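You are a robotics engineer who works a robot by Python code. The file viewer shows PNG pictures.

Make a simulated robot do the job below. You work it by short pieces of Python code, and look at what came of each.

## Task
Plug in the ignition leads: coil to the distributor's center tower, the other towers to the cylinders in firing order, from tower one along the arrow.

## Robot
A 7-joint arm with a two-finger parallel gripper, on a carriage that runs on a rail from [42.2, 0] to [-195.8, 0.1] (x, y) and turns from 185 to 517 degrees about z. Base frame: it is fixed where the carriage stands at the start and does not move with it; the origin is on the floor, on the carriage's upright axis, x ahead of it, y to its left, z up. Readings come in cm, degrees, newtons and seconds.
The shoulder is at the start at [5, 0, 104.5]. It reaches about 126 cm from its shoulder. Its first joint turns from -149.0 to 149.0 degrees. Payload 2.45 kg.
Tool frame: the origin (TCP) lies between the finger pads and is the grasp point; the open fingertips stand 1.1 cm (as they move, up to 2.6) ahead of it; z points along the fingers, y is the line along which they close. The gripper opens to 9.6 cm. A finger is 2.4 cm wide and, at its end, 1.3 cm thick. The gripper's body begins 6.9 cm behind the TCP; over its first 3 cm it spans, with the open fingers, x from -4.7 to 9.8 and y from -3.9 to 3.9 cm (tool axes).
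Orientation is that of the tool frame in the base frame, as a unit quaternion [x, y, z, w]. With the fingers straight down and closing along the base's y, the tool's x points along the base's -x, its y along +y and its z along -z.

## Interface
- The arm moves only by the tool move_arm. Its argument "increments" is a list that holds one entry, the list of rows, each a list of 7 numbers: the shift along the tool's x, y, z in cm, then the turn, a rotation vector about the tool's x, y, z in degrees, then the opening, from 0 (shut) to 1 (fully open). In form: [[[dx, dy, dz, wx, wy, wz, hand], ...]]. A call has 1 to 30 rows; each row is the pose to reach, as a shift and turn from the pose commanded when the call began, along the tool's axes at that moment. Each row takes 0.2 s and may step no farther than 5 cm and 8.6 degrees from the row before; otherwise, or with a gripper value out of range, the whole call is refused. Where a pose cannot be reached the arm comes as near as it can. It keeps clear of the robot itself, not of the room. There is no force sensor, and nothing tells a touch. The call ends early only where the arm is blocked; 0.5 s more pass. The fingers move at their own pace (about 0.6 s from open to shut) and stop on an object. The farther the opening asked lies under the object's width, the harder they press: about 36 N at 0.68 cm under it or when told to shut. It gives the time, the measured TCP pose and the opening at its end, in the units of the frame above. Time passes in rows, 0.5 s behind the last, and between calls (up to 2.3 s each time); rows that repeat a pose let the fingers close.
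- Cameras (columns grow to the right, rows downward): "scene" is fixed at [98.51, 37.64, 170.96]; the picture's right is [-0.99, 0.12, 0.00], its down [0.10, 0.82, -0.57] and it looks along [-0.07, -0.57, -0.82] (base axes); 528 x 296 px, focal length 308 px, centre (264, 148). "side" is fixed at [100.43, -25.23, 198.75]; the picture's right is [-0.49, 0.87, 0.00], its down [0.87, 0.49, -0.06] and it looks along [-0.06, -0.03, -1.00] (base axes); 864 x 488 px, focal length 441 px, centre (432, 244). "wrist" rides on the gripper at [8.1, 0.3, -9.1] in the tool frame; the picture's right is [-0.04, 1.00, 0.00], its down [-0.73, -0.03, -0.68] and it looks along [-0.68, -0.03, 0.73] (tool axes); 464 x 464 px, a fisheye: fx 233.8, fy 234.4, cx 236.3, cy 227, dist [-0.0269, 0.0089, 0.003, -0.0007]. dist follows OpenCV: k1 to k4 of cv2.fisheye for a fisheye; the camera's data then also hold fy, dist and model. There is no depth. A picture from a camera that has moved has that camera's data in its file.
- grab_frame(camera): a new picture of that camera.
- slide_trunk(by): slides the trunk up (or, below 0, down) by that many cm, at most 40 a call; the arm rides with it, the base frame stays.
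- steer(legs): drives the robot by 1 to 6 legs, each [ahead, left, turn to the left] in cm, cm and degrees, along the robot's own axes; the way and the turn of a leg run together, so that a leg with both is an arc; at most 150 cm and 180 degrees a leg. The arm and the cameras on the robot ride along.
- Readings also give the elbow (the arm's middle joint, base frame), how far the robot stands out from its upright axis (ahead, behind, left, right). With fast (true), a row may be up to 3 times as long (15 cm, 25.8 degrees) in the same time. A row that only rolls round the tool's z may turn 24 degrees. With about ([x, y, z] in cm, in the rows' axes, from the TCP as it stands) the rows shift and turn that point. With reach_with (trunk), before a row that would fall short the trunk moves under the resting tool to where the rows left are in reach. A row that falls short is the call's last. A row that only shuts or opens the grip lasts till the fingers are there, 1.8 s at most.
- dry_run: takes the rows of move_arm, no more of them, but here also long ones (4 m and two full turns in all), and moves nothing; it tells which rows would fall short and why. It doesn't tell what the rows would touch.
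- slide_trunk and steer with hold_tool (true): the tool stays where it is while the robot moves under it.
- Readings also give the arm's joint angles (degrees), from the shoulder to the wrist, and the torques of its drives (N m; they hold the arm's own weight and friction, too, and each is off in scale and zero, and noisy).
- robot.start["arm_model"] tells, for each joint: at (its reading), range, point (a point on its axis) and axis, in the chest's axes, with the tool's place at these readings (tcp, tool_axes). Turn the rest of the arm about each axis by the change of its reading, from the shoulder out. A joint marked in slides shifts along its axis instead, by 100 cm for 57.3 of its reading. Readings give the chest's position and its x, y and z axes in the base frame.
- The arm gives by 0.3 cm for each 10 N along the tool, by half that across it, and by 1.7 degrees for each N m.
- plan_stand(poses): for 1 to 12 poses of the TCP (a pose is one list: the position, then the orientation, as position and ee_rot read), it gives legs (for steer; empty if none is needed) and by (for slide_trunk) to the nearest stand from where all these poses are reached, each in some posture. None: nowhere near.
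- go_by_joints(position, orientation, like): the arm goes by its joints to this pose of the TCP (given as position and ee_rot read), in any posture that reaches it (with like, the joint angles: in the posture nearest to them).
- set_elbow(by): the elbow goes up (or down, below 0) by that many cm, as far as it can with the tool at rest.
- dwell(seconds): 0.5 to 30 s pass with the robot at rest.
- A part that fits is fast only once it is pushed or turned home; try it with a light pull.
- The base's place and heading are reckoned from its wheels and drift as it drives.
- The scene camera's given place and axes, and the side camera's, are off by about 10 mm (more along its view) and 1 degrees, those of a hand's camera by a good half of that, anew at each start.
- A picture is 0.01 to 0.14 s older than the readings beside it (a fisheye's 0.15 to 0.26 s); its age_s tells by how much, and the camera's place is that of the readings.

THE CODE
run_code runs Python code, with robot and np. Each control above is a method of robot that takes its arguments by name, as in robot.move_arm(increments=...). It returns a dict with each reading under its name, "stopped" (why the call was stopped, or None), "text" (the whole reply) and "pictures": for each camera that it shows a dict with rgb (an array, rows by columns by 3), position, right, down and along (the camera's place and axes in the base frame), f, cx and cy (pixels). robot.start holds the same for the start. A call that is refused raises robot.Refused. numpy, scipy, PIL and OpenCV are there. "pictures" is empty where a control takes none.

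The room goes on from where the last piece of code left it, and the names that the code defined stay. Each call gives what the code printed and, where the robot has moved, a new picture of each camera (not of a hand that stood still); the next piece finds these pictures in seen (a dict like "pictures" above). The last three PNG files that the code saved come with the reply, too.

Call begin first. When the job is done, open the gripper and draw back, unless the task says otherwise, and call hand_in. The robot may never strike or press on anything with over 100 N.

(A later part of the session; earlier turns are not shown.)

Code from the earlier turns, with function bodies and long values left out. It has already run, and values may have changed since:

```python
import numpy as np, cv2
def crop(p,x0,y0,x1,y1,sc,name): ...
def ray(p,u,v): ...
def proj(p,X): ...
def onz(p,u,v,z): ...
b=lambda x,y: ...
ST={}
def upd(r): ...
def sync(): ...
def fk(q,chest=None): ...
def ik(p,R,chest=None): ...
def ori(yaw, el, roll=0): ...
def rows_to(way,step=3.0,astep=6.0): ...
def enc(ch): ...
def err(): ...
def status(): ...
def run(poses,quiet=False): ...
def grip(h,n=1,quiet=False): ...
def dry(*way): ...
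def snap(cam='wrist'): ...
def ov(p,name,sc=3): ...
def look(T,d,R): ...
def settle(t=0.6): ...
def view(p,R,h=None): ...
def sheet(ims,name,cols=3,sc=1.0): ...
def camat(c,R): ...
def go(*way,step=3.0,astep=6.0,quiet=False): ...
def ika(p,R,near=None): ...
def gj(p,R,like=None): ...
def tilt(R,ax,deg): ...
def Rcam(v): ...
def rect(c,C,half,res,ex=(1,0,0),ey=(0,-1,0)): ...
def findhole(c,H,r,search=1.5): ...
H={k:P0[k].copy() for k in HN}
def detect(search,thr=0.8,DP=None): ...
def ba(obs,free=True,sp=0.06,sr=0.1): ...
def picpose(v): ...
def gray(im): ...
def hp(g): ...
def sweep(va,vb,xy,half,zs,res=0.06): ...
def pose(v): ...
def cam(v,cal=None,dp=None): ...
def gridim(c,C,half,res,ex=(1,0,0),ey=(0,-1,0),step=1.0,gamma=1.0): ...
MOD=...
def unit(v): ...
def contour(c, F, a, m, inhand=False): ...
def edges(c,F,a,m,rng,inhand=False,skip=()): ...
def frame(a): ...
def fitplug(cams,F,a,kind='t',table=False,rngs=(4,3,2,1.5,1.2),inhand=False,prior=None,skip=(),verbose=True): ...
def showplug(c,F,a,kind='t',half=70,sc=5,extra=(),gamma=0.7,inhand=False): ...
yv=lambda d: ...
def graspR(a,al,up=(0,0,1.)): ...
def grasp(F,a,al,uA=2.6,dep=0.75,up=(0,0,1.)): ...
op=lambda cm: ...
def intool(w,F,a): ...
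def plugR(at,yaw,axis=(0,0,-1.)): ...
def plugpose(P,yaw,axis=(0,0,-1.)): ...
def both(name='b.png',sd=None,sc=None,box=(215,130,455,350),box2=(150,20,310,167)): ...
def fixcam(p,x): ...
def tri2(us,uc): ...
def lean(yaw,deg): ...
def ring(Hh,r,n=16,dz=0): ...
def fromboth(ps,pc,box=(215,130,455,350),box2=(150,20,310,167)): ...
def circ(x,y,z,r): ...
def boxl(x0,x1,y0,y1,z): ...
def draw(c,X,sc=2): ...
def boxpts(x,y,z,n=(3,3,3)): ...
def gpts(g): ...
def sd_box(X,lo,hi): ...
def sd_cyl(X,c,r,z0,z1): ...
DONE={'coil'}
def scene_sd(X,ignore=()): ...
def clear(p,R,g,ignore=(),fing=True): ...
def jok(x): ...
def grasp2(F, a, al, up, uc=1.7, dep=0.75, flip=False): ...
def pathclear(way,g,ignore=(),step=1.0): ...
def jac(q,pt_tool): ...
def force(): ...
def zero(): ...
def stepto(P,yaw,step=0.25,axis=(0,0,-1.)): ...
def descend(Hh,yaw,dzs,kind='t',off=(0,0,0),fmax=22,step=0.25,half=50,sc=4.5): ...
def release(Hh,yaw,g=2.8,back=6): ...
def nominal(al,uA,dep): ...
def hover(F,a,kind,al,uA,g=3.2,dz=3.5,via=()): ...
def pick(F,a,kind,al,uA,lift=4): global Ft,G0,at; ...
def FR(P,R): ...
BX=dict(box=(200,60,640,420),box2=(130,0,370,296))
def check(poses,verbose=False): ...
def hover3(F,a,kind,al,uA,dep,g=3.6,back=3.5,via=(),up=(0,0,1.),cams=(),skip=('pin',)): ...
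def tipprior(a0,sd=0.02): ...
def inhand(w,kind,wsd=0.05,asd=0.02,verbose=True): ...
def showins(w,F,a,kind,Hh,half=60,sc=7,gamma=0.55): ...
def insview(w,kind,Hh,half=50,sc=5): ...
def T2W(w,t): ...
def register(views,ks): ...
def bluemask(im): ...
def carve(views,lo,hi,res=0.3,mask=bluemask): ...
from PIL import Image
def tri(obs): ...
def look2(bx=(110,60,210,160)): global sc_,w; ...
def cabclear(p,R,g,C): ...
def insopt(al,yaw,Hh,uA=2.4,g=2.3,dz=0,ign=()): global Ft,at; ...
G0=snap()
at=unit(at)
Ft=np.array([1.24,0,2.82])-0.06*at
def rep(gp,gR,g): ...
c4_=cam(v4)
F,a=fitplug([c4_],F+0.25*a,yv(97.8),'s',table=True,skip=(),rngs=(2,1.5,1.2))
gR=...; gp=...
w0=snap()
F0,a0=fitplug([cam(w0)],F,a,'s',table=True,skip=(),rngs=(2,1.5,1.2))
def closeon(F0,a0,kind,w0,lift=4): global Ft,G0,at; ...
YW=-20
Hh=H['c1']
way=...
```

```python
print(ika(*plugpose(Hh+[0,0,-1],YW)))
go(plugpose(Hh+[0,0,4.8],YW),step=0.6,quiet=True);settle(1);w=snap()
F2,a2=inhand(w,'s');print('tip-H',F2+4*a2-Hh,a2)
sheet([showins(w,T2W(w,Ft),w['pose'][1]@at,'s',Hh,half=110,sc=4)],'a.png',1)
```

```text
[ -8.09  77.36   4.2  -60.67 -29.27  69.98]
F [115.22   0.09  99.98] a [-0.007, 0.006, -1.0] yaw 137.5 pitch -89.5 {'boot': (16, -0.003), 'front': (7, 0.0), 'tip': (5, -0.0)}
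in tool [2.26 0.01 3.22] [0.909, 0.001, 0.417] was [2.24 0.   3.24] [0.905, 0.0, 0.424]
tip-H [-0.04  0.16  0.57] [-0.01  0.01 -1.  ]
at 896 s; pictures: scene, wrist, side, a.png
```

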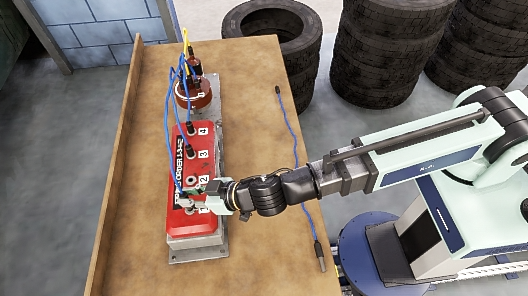

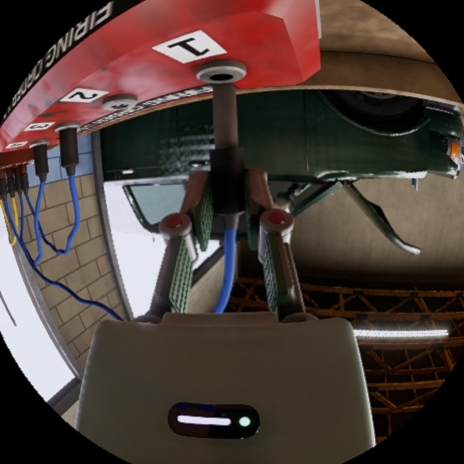

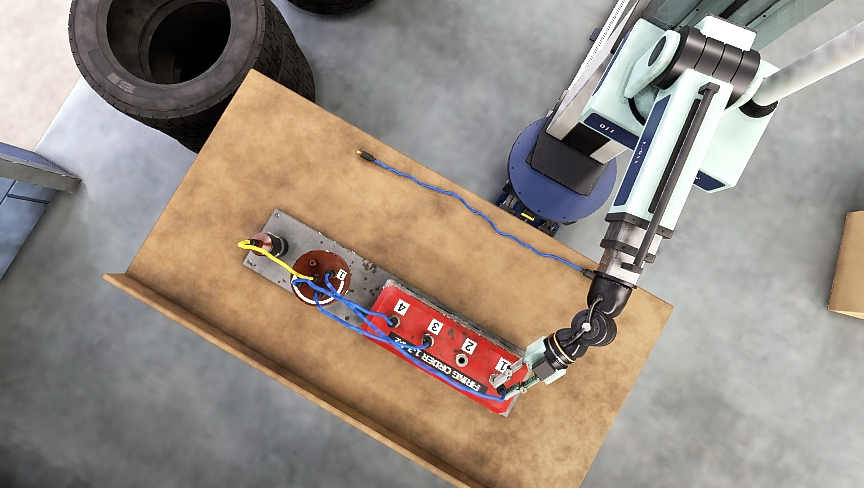

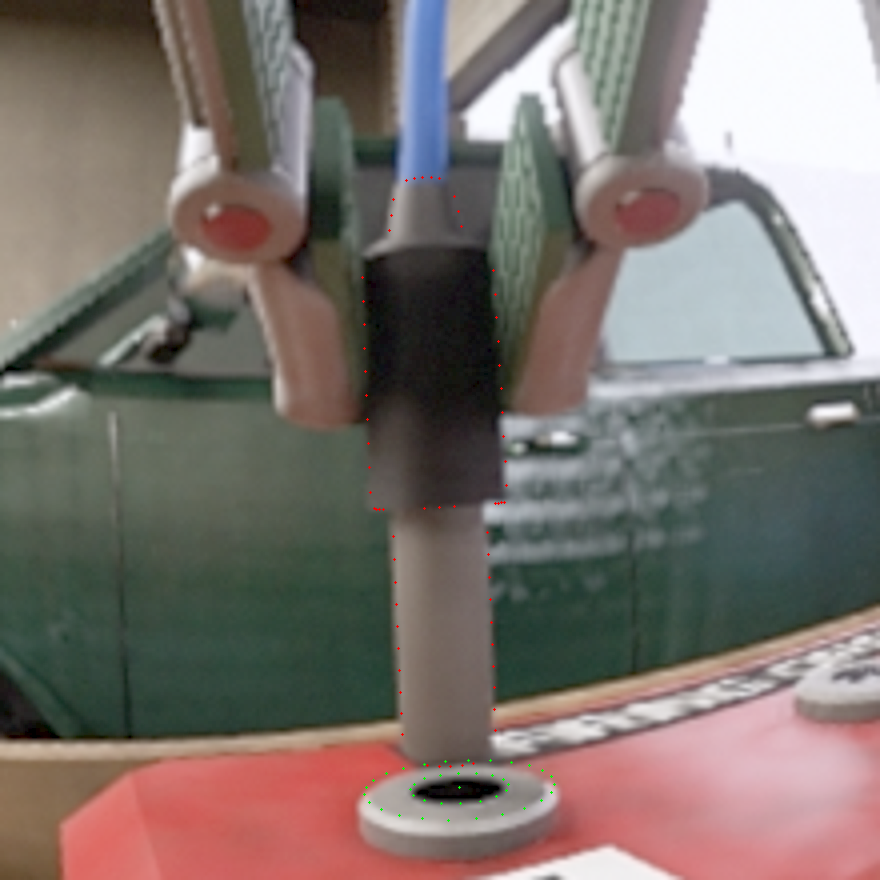

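```python
OFF=np.array([0.0,-0.1,0])
go(plugpose(Hh+OFF+[0,0,4.45],YW),step=0.25,quiet=True);settle();zero();w=snap();cam(w);print(T2W(w,Ft+4*at)-Hh)
w=descend(Hh,YW,(3.9,3.3,2.7,2.0),'s',off=OFF,fmax=14)
```

```text
[-0.02 -0.01  0.39]
cmd [115.24  -0.15  99.32] F-cmd [ 0.    0.07 -0.1 ] force on tool [ 0.4 -0.4  0.4] rot [0.15 0.06 0.04] gap 2.02
cmd [115.24  -0.15  98.72] F-cmd [ 0.02  0.06 -0.18] force on tool [ 0.7 -0.7 -0.4] rot [ 0.12 -0.1   0.03] gap 2.02
cmd [115.24  -0.15  98.12] F-cmd [ 0.02  0.01 -0.04] force on tool [ 1.5 -0.8  0.2] rot [ 0.12 -0.1   0.03] gap 2.02
cmd [115.24  -0.15  97.42] F-cmd [-0.07  0.06 -0.05] force on tool [ 2.1 -0.8  2.7] rot [-0.03 -0.23  0.22] gap 2.02
at 903 s; pictures: scene, wrist, side, a.png
```

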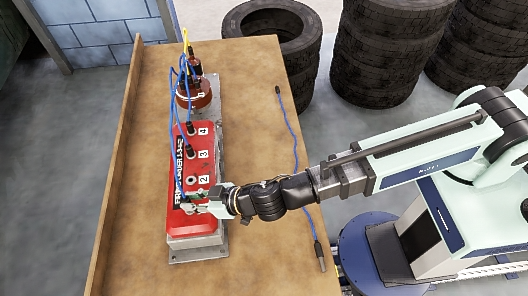

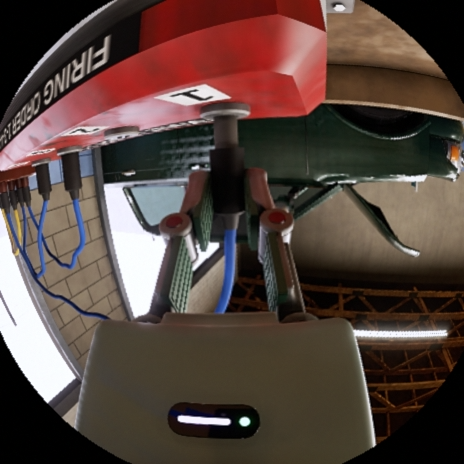

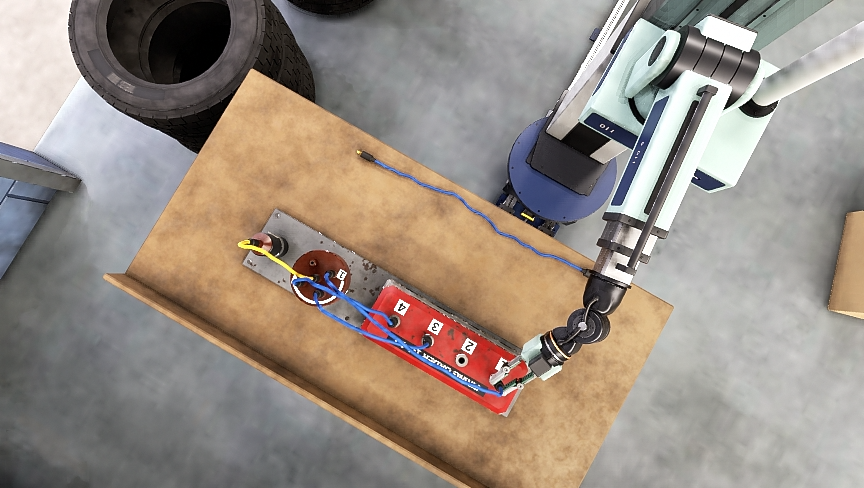

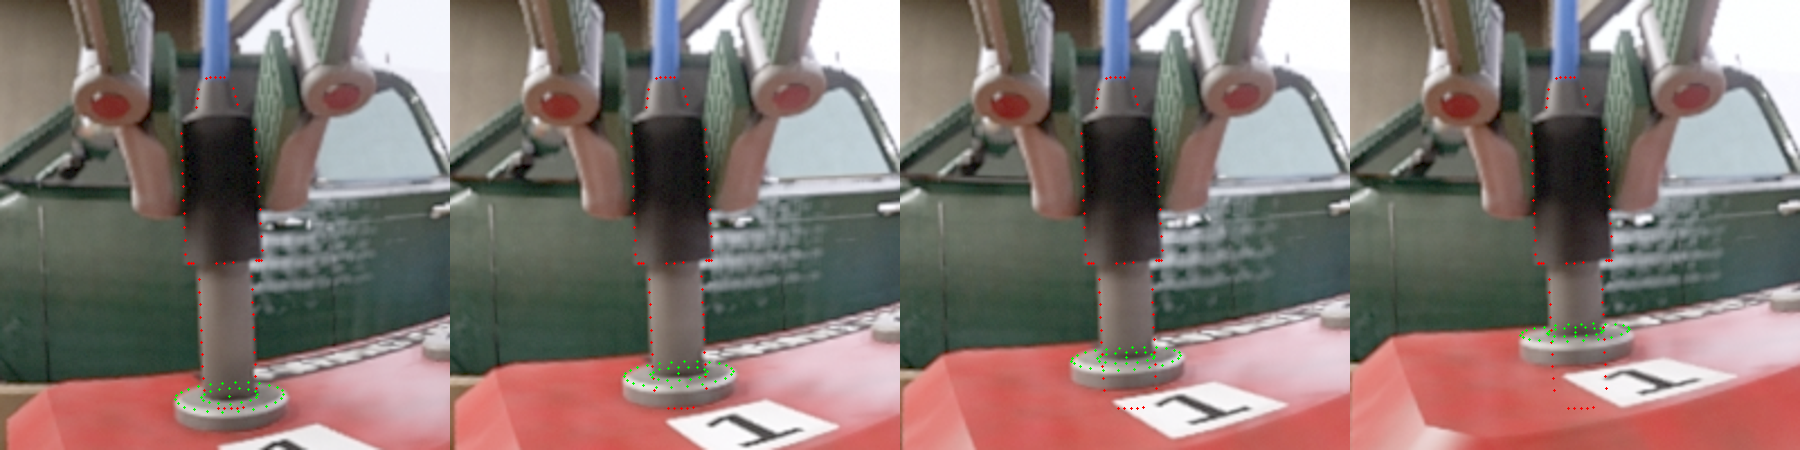

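```python
w=descend(Hh,YW,(1.3,0.7,0.1,-0.4,-0.75,-1.0,-0.15,0.25),'s',off=OFF,fmax=32)
```

```text
cmd [115.24  -0.15  96.72] F-cmd [-0.08  0.01  0.36] force on tool [ 1.8 -1.8 10.8] rot [-0.21 -0.72  0.17] gap 2.02
cmd [115.24  -0.15  96.12] F-cmd [-0.1   0.05  0.28] force on tool [ 2.5 -1.6 10.4] rot [-0.21 -0.72  0.17] gap 2.02
cmd [115.24  -0.15  95.52] F-cmd [-0.03  0.09  0.35] force on tool [ 3.2 -1.8 10.1] rot [-0.21 -0.72  0.17] gap 2.02
cmd [115.24  -0.15  95.02] F-cmd [-0.04  0.11  0.34] force on tool [ 4.  -2.2 12.3] rot [-0.3  -0.87  0.25] gap 2.02
cmd [115.24  -0.15  94.67] F-cmd [-0.03  0.07  0.72] force on tool [ 5.9 -3.  20.7] rot [-0.37 -0.95  0.36] gap 2.02
cmd [115.24  -0.15  94.42] F-cmd [-0.08  0.14  1.09] force on tool [ 7.  -4.2 28.4] rot [-0.45 -1.36  0.36] gap 2.02
cmd [115.24  -0.15  95.27] F-cmd [-0.07 -0.03  0.18] force on tool [ 4.1 -2.2  6.9] rot [-0.24 -0.55  0.27] gap 2.02
cmd [115.24  -0.15  95.67] F-cmd [ 0.02  0.08 -0.23] force on tool [ 0.9 -1.  -5. ] rot [0.11 0.16 0.12] gap 2.02
at 913 s; pictures: scene, wrist, side, a.png
```

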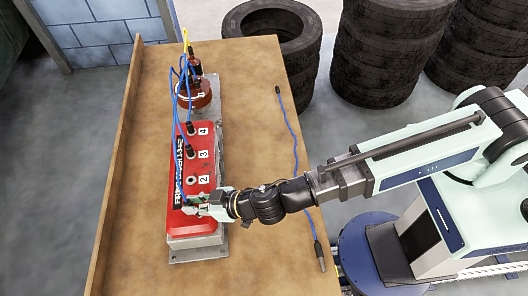

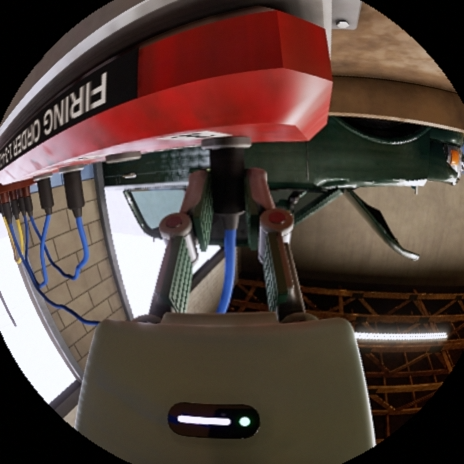

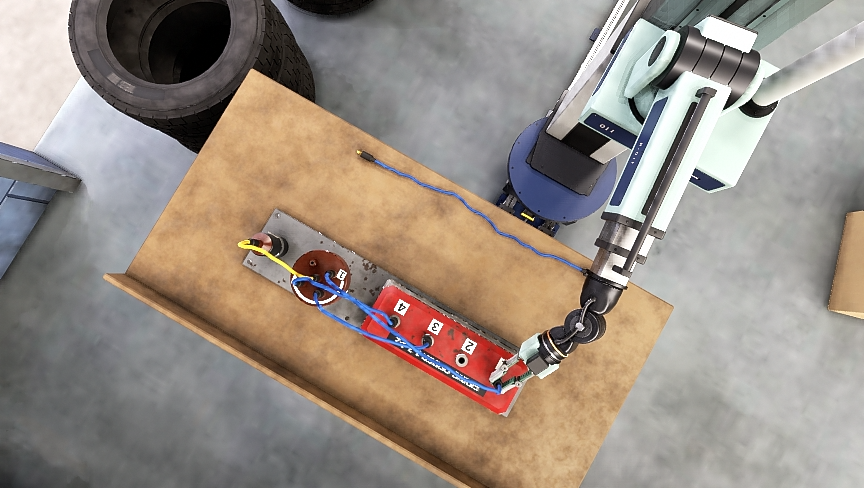

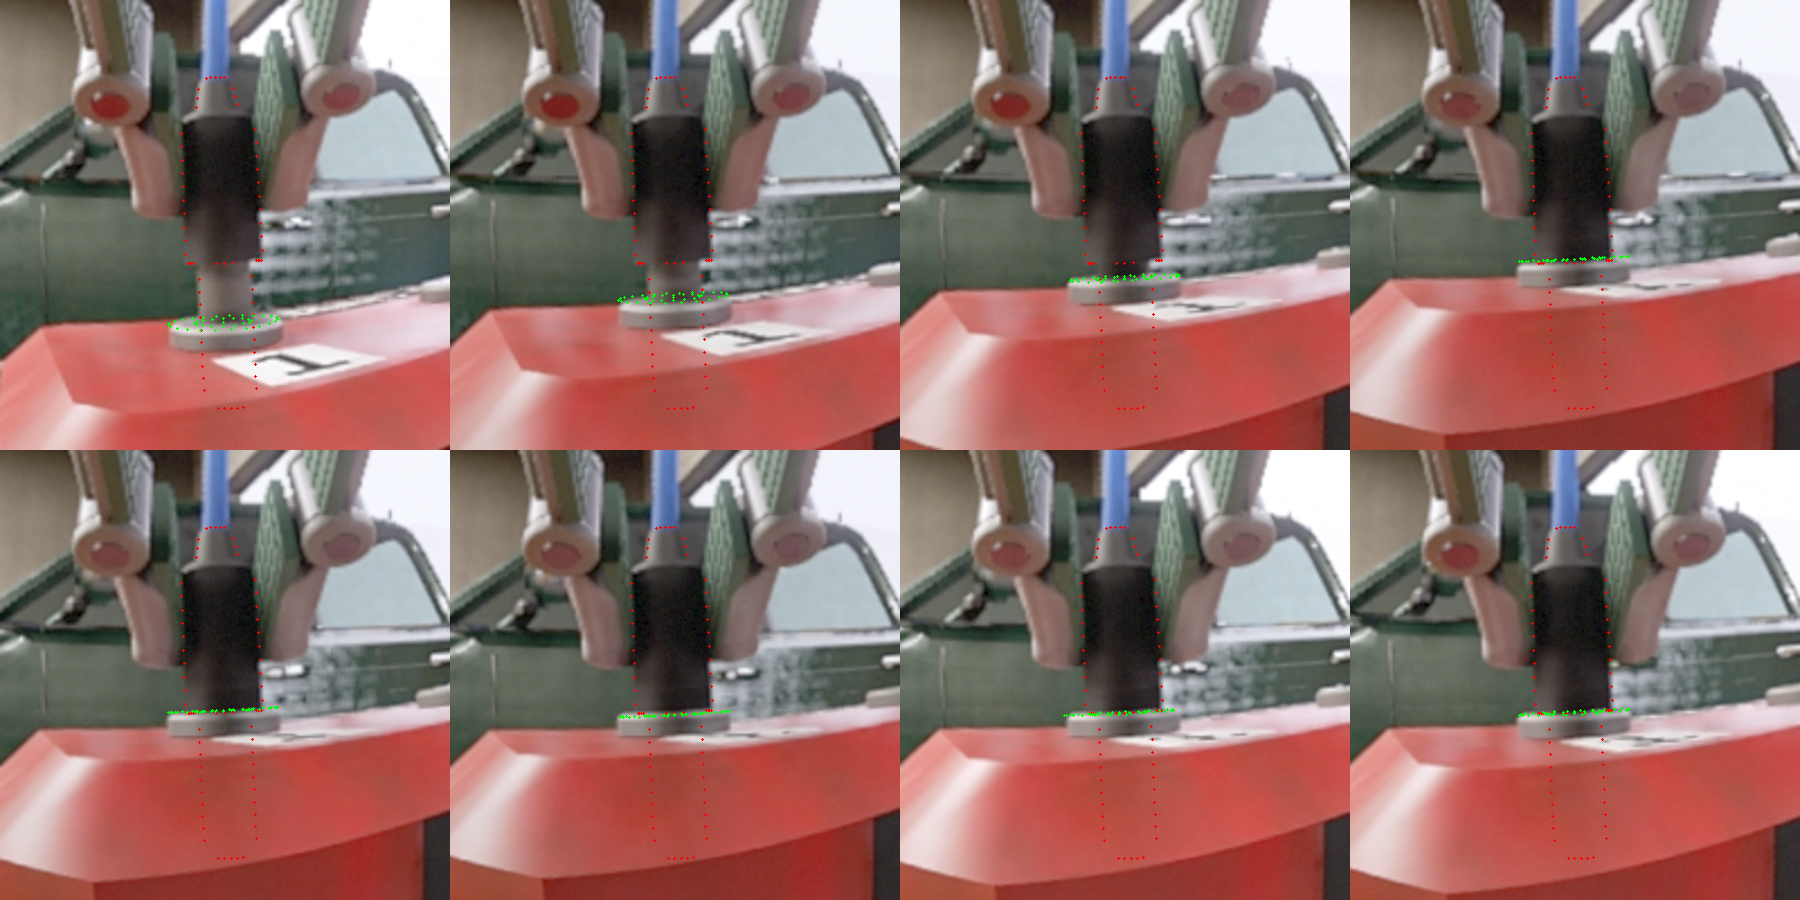

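```python
w=release(Hh+OFF,YW,3.5,4.5);DONE.add('c1');wc1=w
Image.fromarray(w['rgb']).crop((130,60,330,260)).rotate(180).resize((900,900),Image.LANCZOS).save('c.png')
F,a=np.array([82.98,-56.55,82.89]),yv(-89)
gp,gR=grasp(F,a,65,2.5,0.74);print(ika(gp,gR))
via=[(np.array([104,2,103.]),ori(-15,50)),(np.array([99,-8,104.]),ori(0,75)),(np.array([92,-32,102.]),ori(45,90)),(gp+[0,0,12],gR)]
print([ika(*w_[:2]).round() for w_ in via])
F,a=hover(F,a,'t',65,2.5,g=3.2,dz=3.5,via=via)
both('b.png',**BX)
```

```text
[  48.81   76.69    8.73  -18.65  -58.48 -132.56]
[array([ -7.,  91.,   1., -17., -54.,  27.]), array([  9.,  97.,   3.,   2., -82.,  -9.]), array([ 33.,  95.,   7.,   0., -95., -78.]), array([  49.,   88.,    8.,  -17.,  -69., -136.])]
((3.46, 'c1P', 0), 0, 79)
p [ 83.14 -53.96  88.42] err [ 0.2   0.08 -0.09] [0.09 0.15 0.05] gap 3.2 q [  48.7   79.8    4.2    4.2  -18.2  -61.6 -133.5] chest [ 38.54  -0.03 118.74]
F [ 83.04 -56.58  82.89] a [0.021, -1.0, 0.0] yaw -88.8 pitch 0.0 {'boot': (20, 0.0), 'taper': (6, 0.004), 'front': (6, -0.008), 'pinbase': (3, 0.0), 'rear': (5, -0.008), 'tip': (3, 0.0)}
at 925 s; pictures: scene, wrist, side, c.png, a.png, b.png
```

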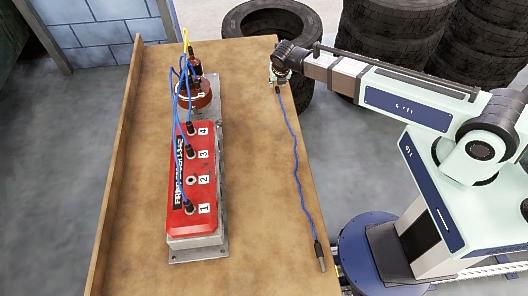

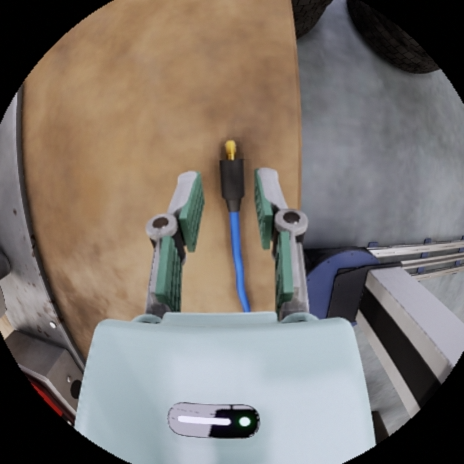

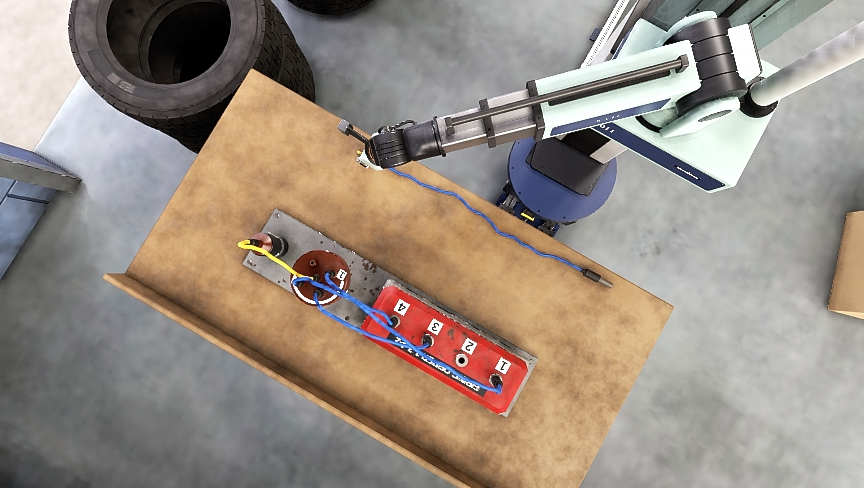

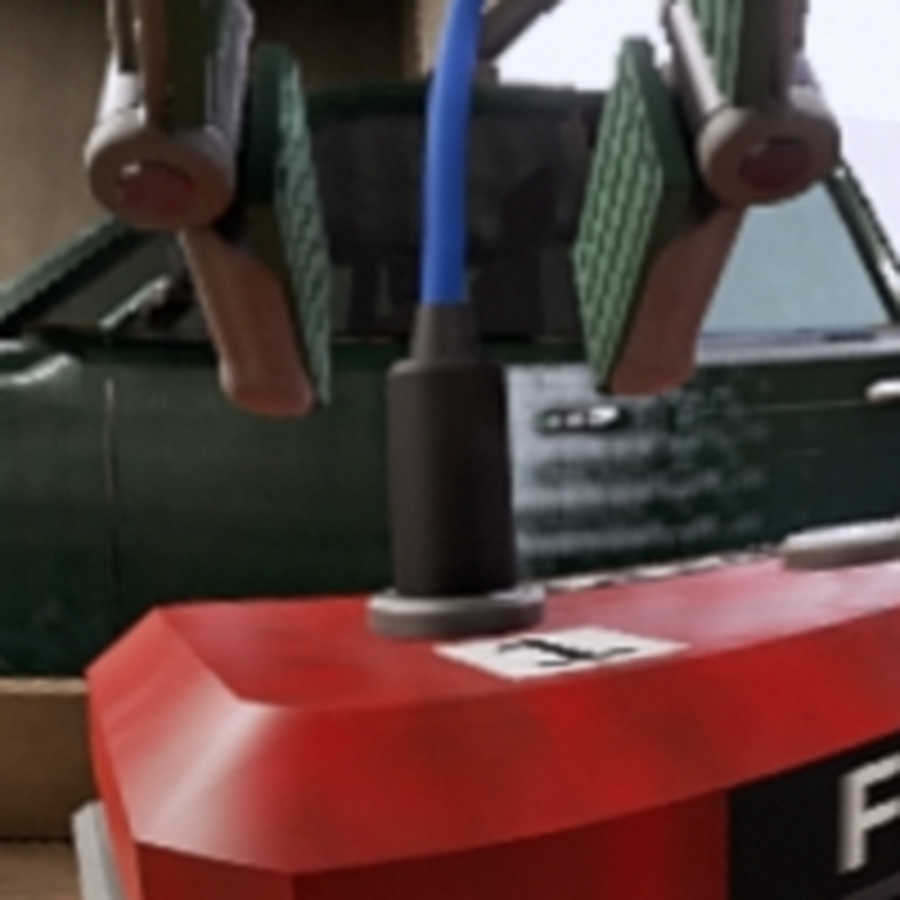

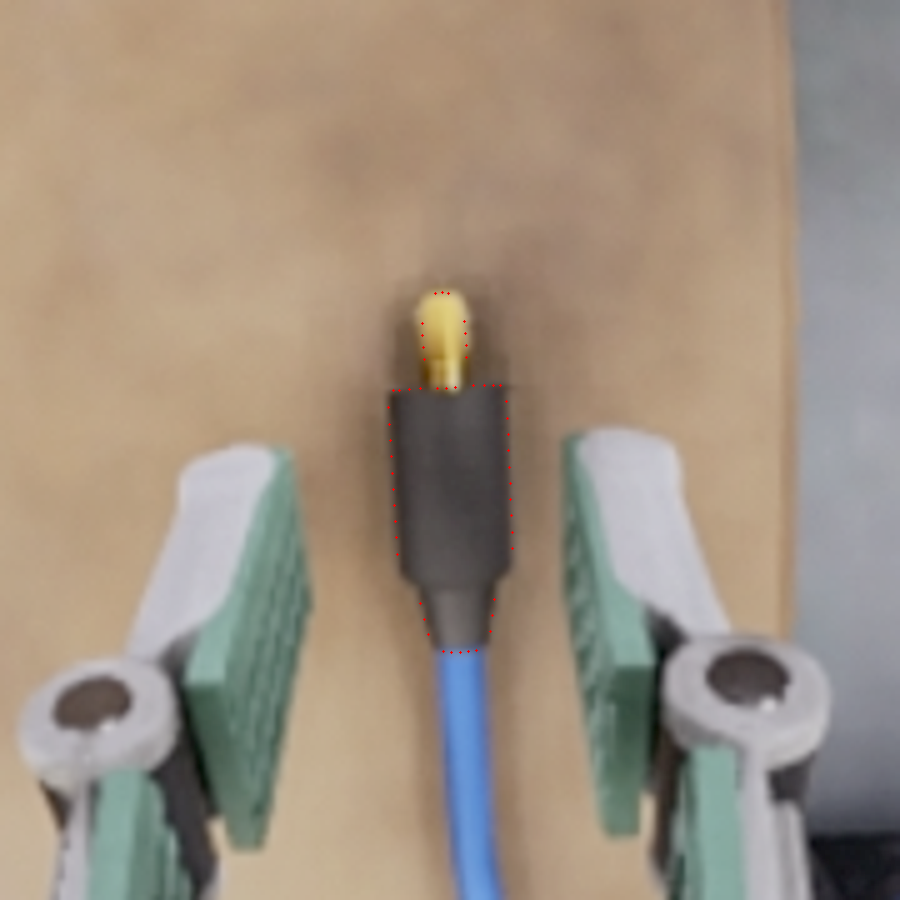

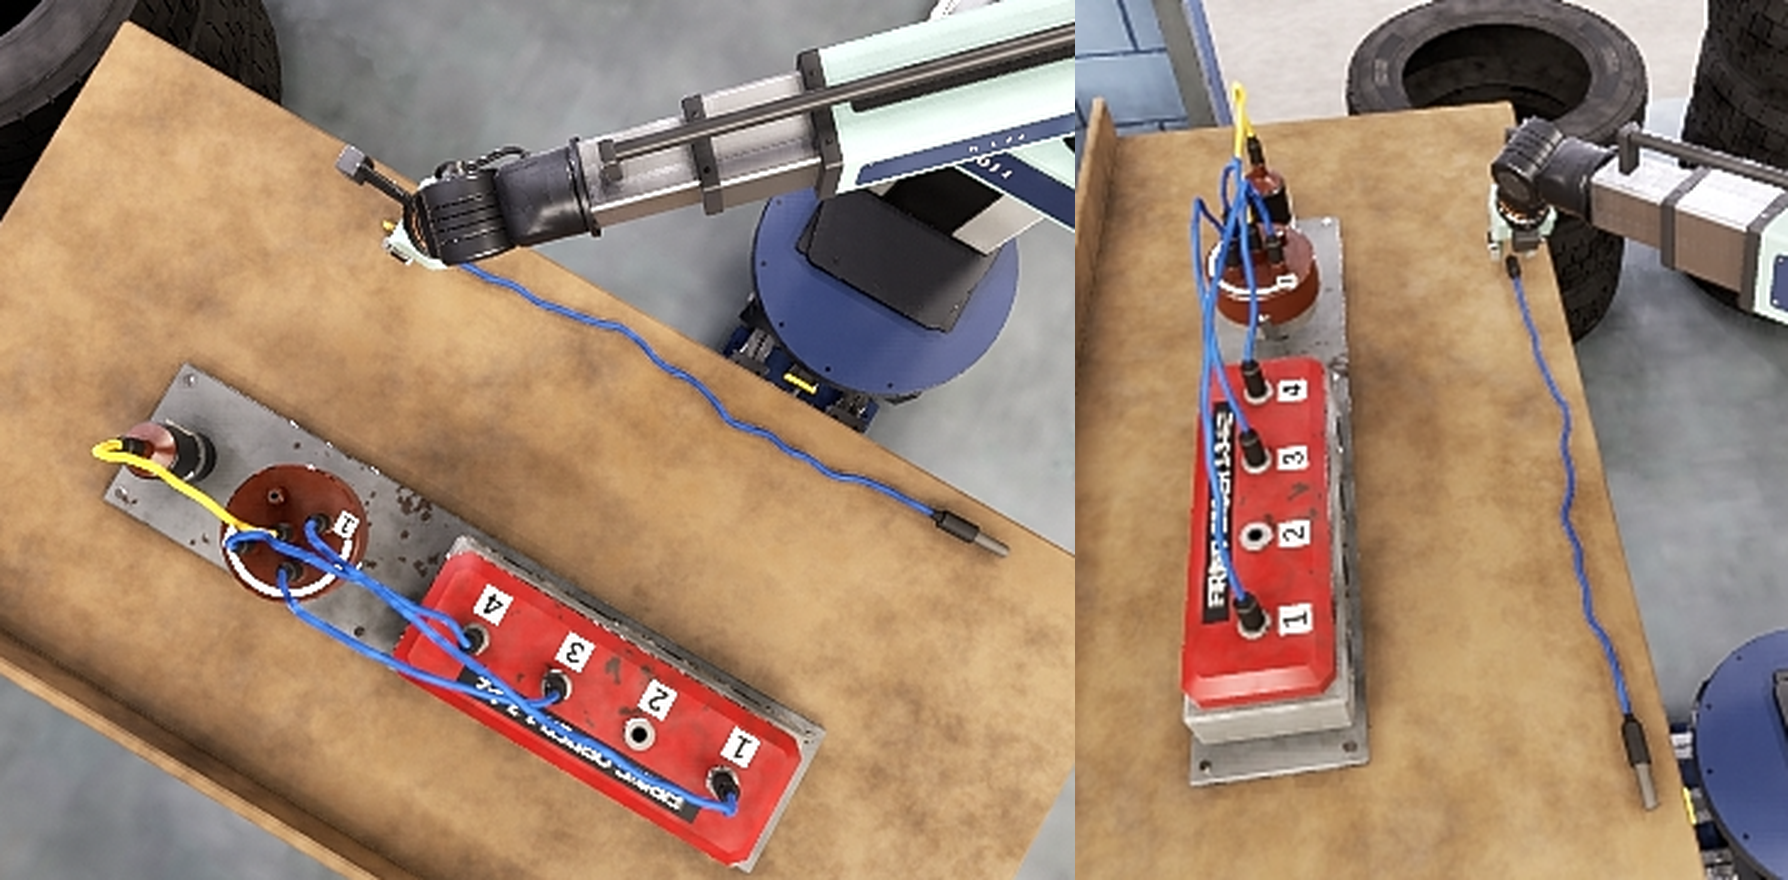

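```python
gp,gR=grasp(F,a,65,2.5,0.74)
go((gp+[0,0,1.2],gR),step=1,quiet=True);go((gp,gR),step=0.3,quiet=True);settle();w0=snap()
F0,a0=fitplug([cam(w0)],F,a,'t',table=True,skip=('pin',),rngs=(2,1.5,1.2))
closeon(F0,a0,'t',w0,lift=2.5)
for yw in (0,15,30,40): print(yw,*insopt(65,yw,H['TD'],uA=2.5))
```

```text
F [ 82.98 -56.55  82.89] a [0.031, -1.0, 0.0] yaw -88.2 pitch 0.0 {'boot': (15, -0.018), 'taper': (6, 0.003), 'front': (7, 0.0), 'pinbase': (3, 0.0), 'rear': (5, -0.006), 'tip': (3, 0.0)}
F [ 83.1  -56.54  82.89] a [0.026, -1.0, 0.0] yaw -88.5 pitch 0.0 {'boot': (20, -0.009), 'taper': (6, 0.0), 'front': (8, -0.028), 'pinbase': (3, 0.006), 'rear': (5, -0.006), 'tip': (3, 0.012)}
in tool [1.41 0.15 3.  ] [1.42 0.02 2.95] [ 0.91 -0.    0.42] gap 1.78
F [ 83.09 -56.57  85.36] a [0.026, -1.0, -0.009] yaw -88.5 pitch -0.5 {'boot': (20, -0.009), 'taper': (6, -0.003), 'front': (8, -0.009), 'pinbase': (3, 0.0), 'rear': (5, 0.0), 'tip': (3, 0.012)}
in tool [1.39 0.02 3.01] [0.903, -0.001, 0.429] was [1.41 0.   2.97] [0.907, 0.0, 0.421]
0 {0: (0.4, 'TD'), 1: (3.1, 'T1P'), 2: (7.4, 'T1P'), 3: (10.2, 'cap'), 4: (9.9, 'cap')} [ 90.9 -49.6 109.7] [115.2 -75.  105. ] [  46.   82.   13. -117.   47.  103.]
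15 {0: (0.4, 'TD'), 1: (4.2, 'T1P'), 2: (8.1, 'cap'), 3: (10.6, 'cap'), 4: (10.4, 'cap')} [ 91.7 -55.2 109.7] [115.2 -82.2 105.3] [  49.   83.   16. -114.   63.   95.]
30 {0: (0.4, 'TD'), 1: (4.3, 'TD'), 2: (8.3, 'cap'), 3: (10.8, 'cap'), 4: (10.7, 'cap')} [ 93.8 -60.5 109.7] [115.2 -86.2 105.8] [  50.   83.   19. -114.   78.   88.]
40 {0: (0.4, 'TD'), 1: (4.3, 'TD'), 2: (7.8, 'coilP'), 3: (9.7, 'coilP'), 4: (10.8, 'cap')} [ 96.  -63.6 109.7] [115.2 -86.8 106.4] [  50.   84.   21. -115.   88.   84.]
at 932 s; pictures: scene, wrist, side, a.png
```

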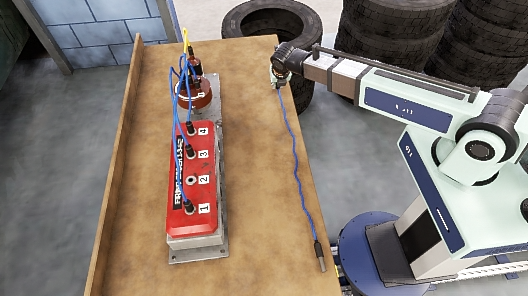

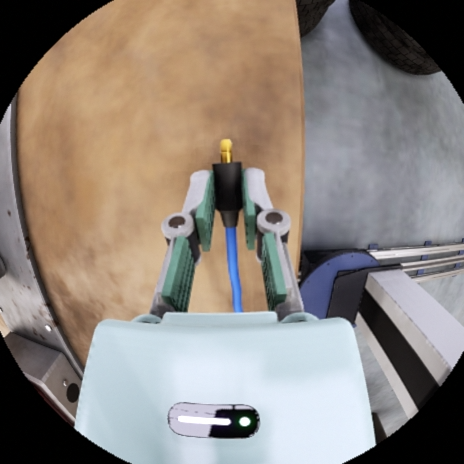

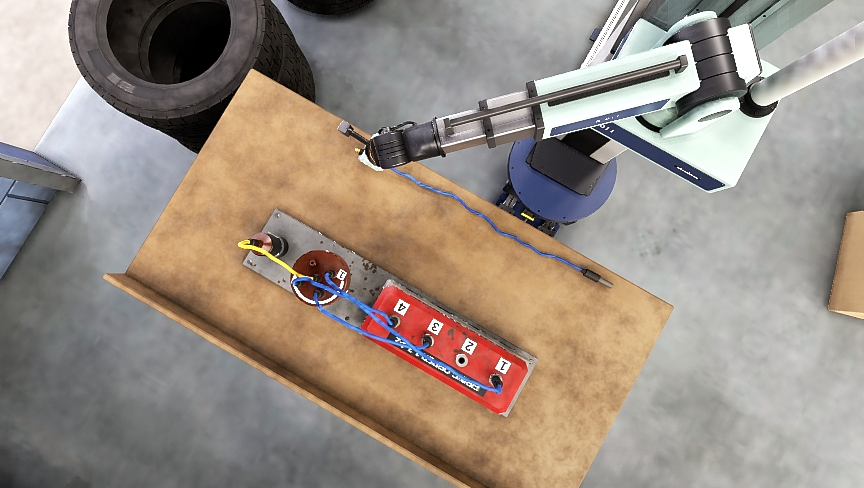

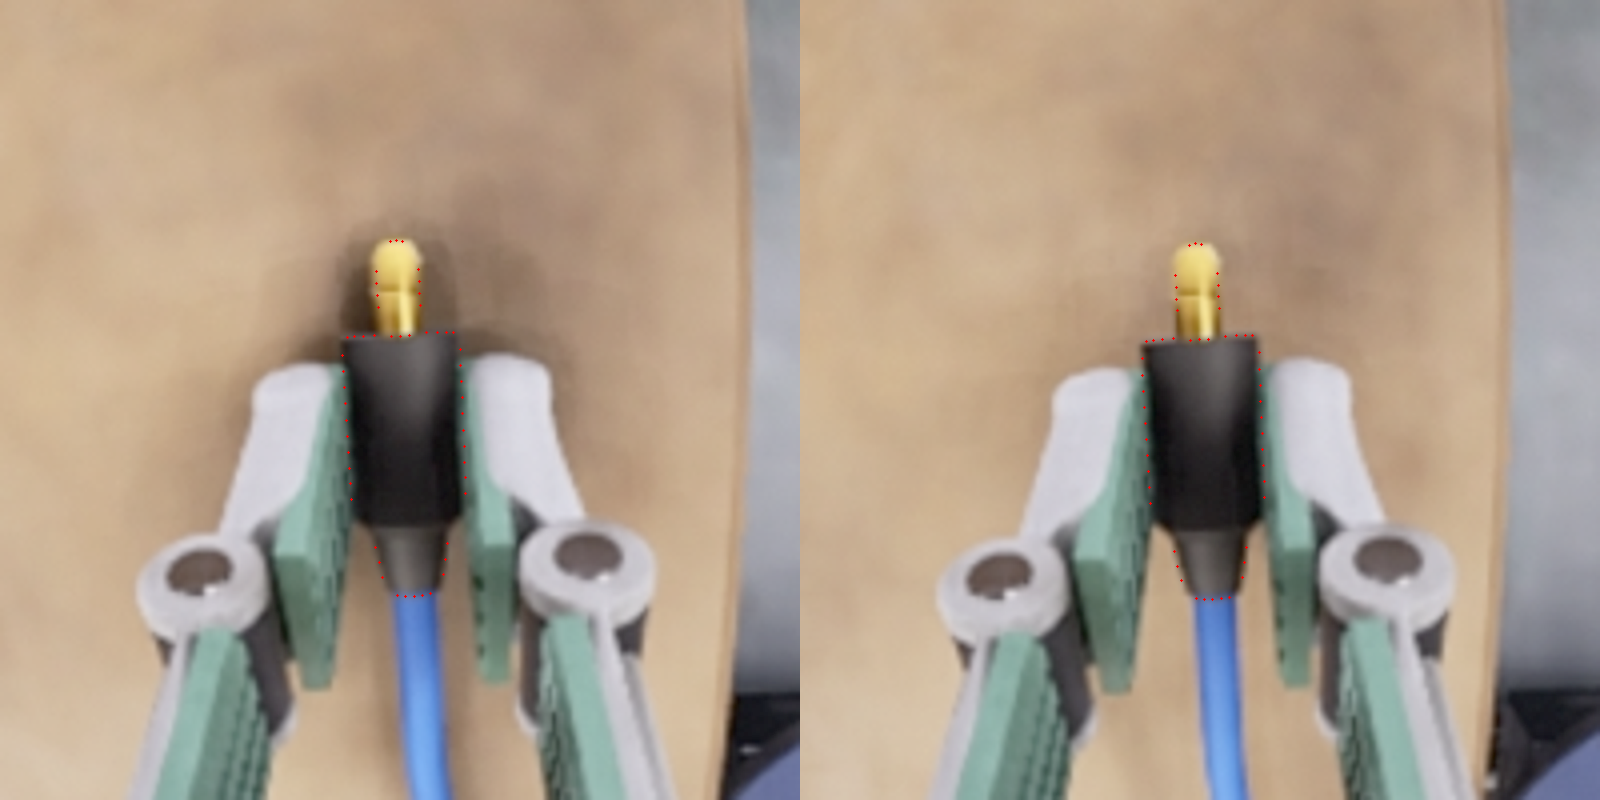

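```python
YW=38;Hh=H['TD']
way=[FR(np.array([89,-57,89.]),ori(93,108)),FR(np.array([97,-55,98.]),ori(85,75)),FR(np.array([103.5,-54,102.5]),ori(58,38)),plugpose(Hh+[-3.2,-2.2,3.2],YW)]
print(pathclear(way,1.8),[ika(*w_[:2]).round() for w_ in way])
go(*way,step=1.0,astep=3.0);settle(2)
both('b.png',**BX)
```

```text
((3.14, 'table', 0), 0, 39) [array([  47.,   84.,   12.,  -12.,  -71., -137.]), array([  49.,   92.,   20.,   11., -103., -132.]), array([  54.,   90.,   23.,   50., -107., -104.]), array([ 53.,  86.,  20.,  65., -89., -94.])]
p [107.9  -53.01 103.71] err [ 0.09  0.09 -0.05] [ 0.03 -0.21  0.05] gap 1.78 q [ 53.2  85.9  10.2  10.2  65.2 -89.3 -94.4] chest [ 38.54  -0.04 118.74]
at 947 s; pictures: scene, wrist, side, b.png
```

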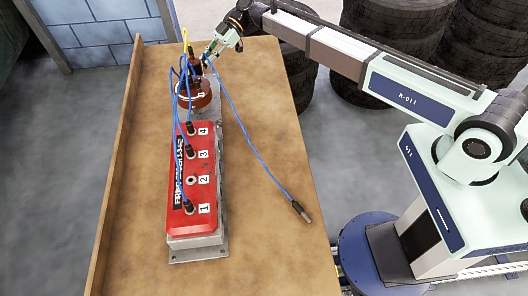

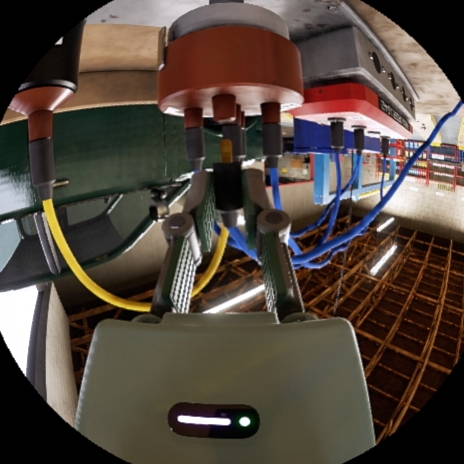

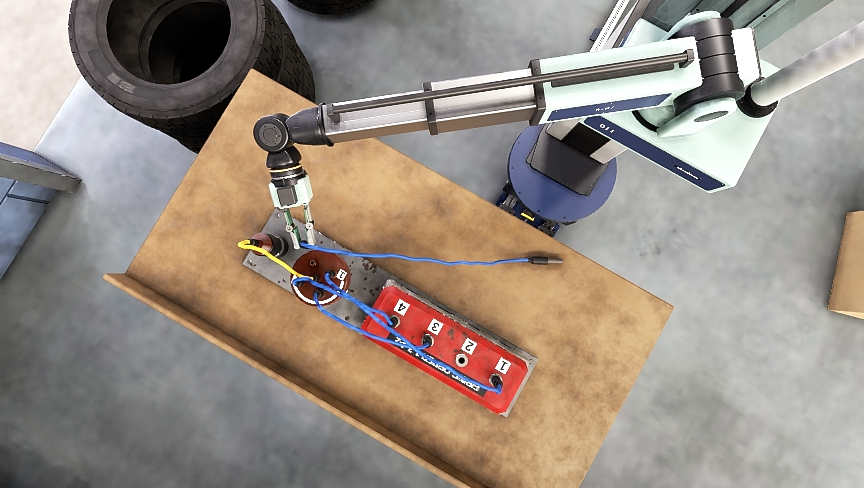

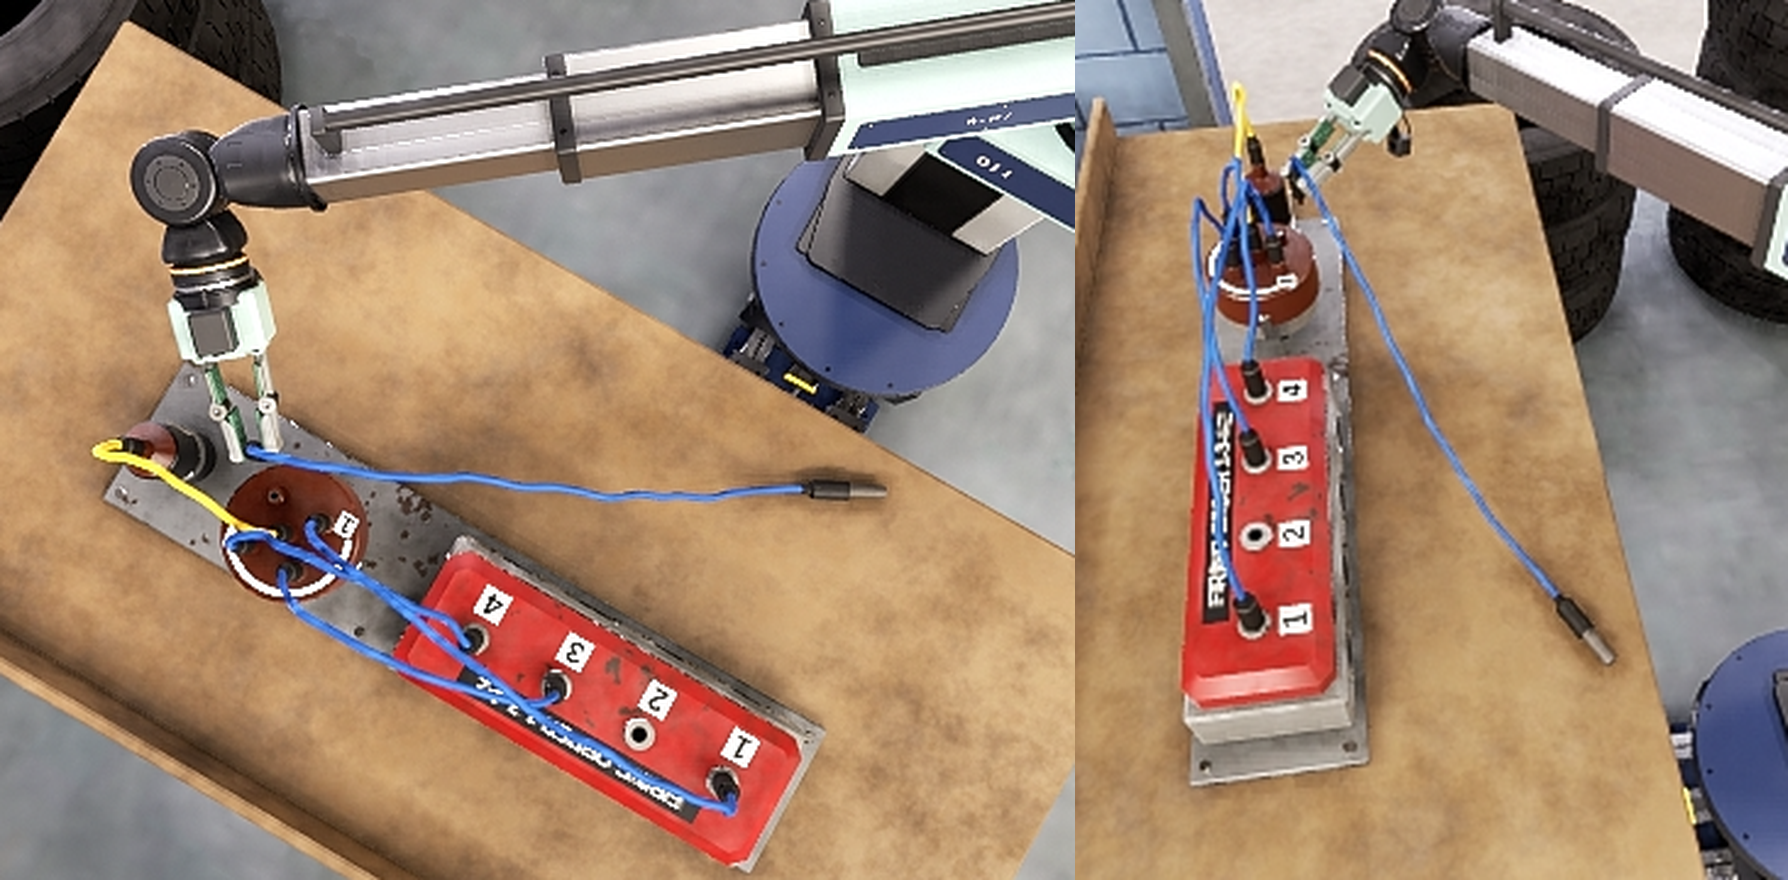

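```python
YW=20
way=[plugpose(Hh+[-1.5,-0.8,2.8],YW),plugpose(Hh+[0,0,2.3],YW)]
print(pathclear(way,1.8),[ika(*w_[:2]).round() for w_ in way])
go(*way,step=0.6,astep=1.5);settle(2);w=snap()
F2,a2=inhand(w,'t');print('F2-H',F2-Hh,a2)
sheet([showins(w,T2W(w,Ft),w['pose'][1]@at,'t',Hh)],'a.png',1)
both('b.png',**BX)
```

```text
((2.02, 'ctrP', 0), 6, 7) [array([ 51.,  85.,  17.,  65., -71., -86.]), array([ 49.,  85.,  17.,  65., -69., -86.])]
p [110.82 -50.31 102.88] err [0.13 0.01 0.02] [0.28 0.   0.12] gap 1.78 q [ 49.5  84.8   8.4   8.4  65.4 -69.4 -85.8] chest [ 38.54  -0.04 118.74]
F [112.72 -49.57 100.24] a [-0.009, 0.001, -1.0] yaw 173.7 pitch -89.5 {'boot': (18, -0.012), 'taper': (6, -0.054), 'front': (7, 0.019), 'pinbase': (3, 0.006), 'rear': (5, 0.006), 'tip': (3, -0.018)}
in tool [ 1.41 -0.    2.99] [0.911, 0.001, 0.413] was [1.41 0.   2.97] [0.907, 0.0, 0.421]
F2-H [0.05 0.03 2.21] [-0.01  0.   -1.  ]
at 959 s; pictures: scene, wrist, side, a.png, b.png
```

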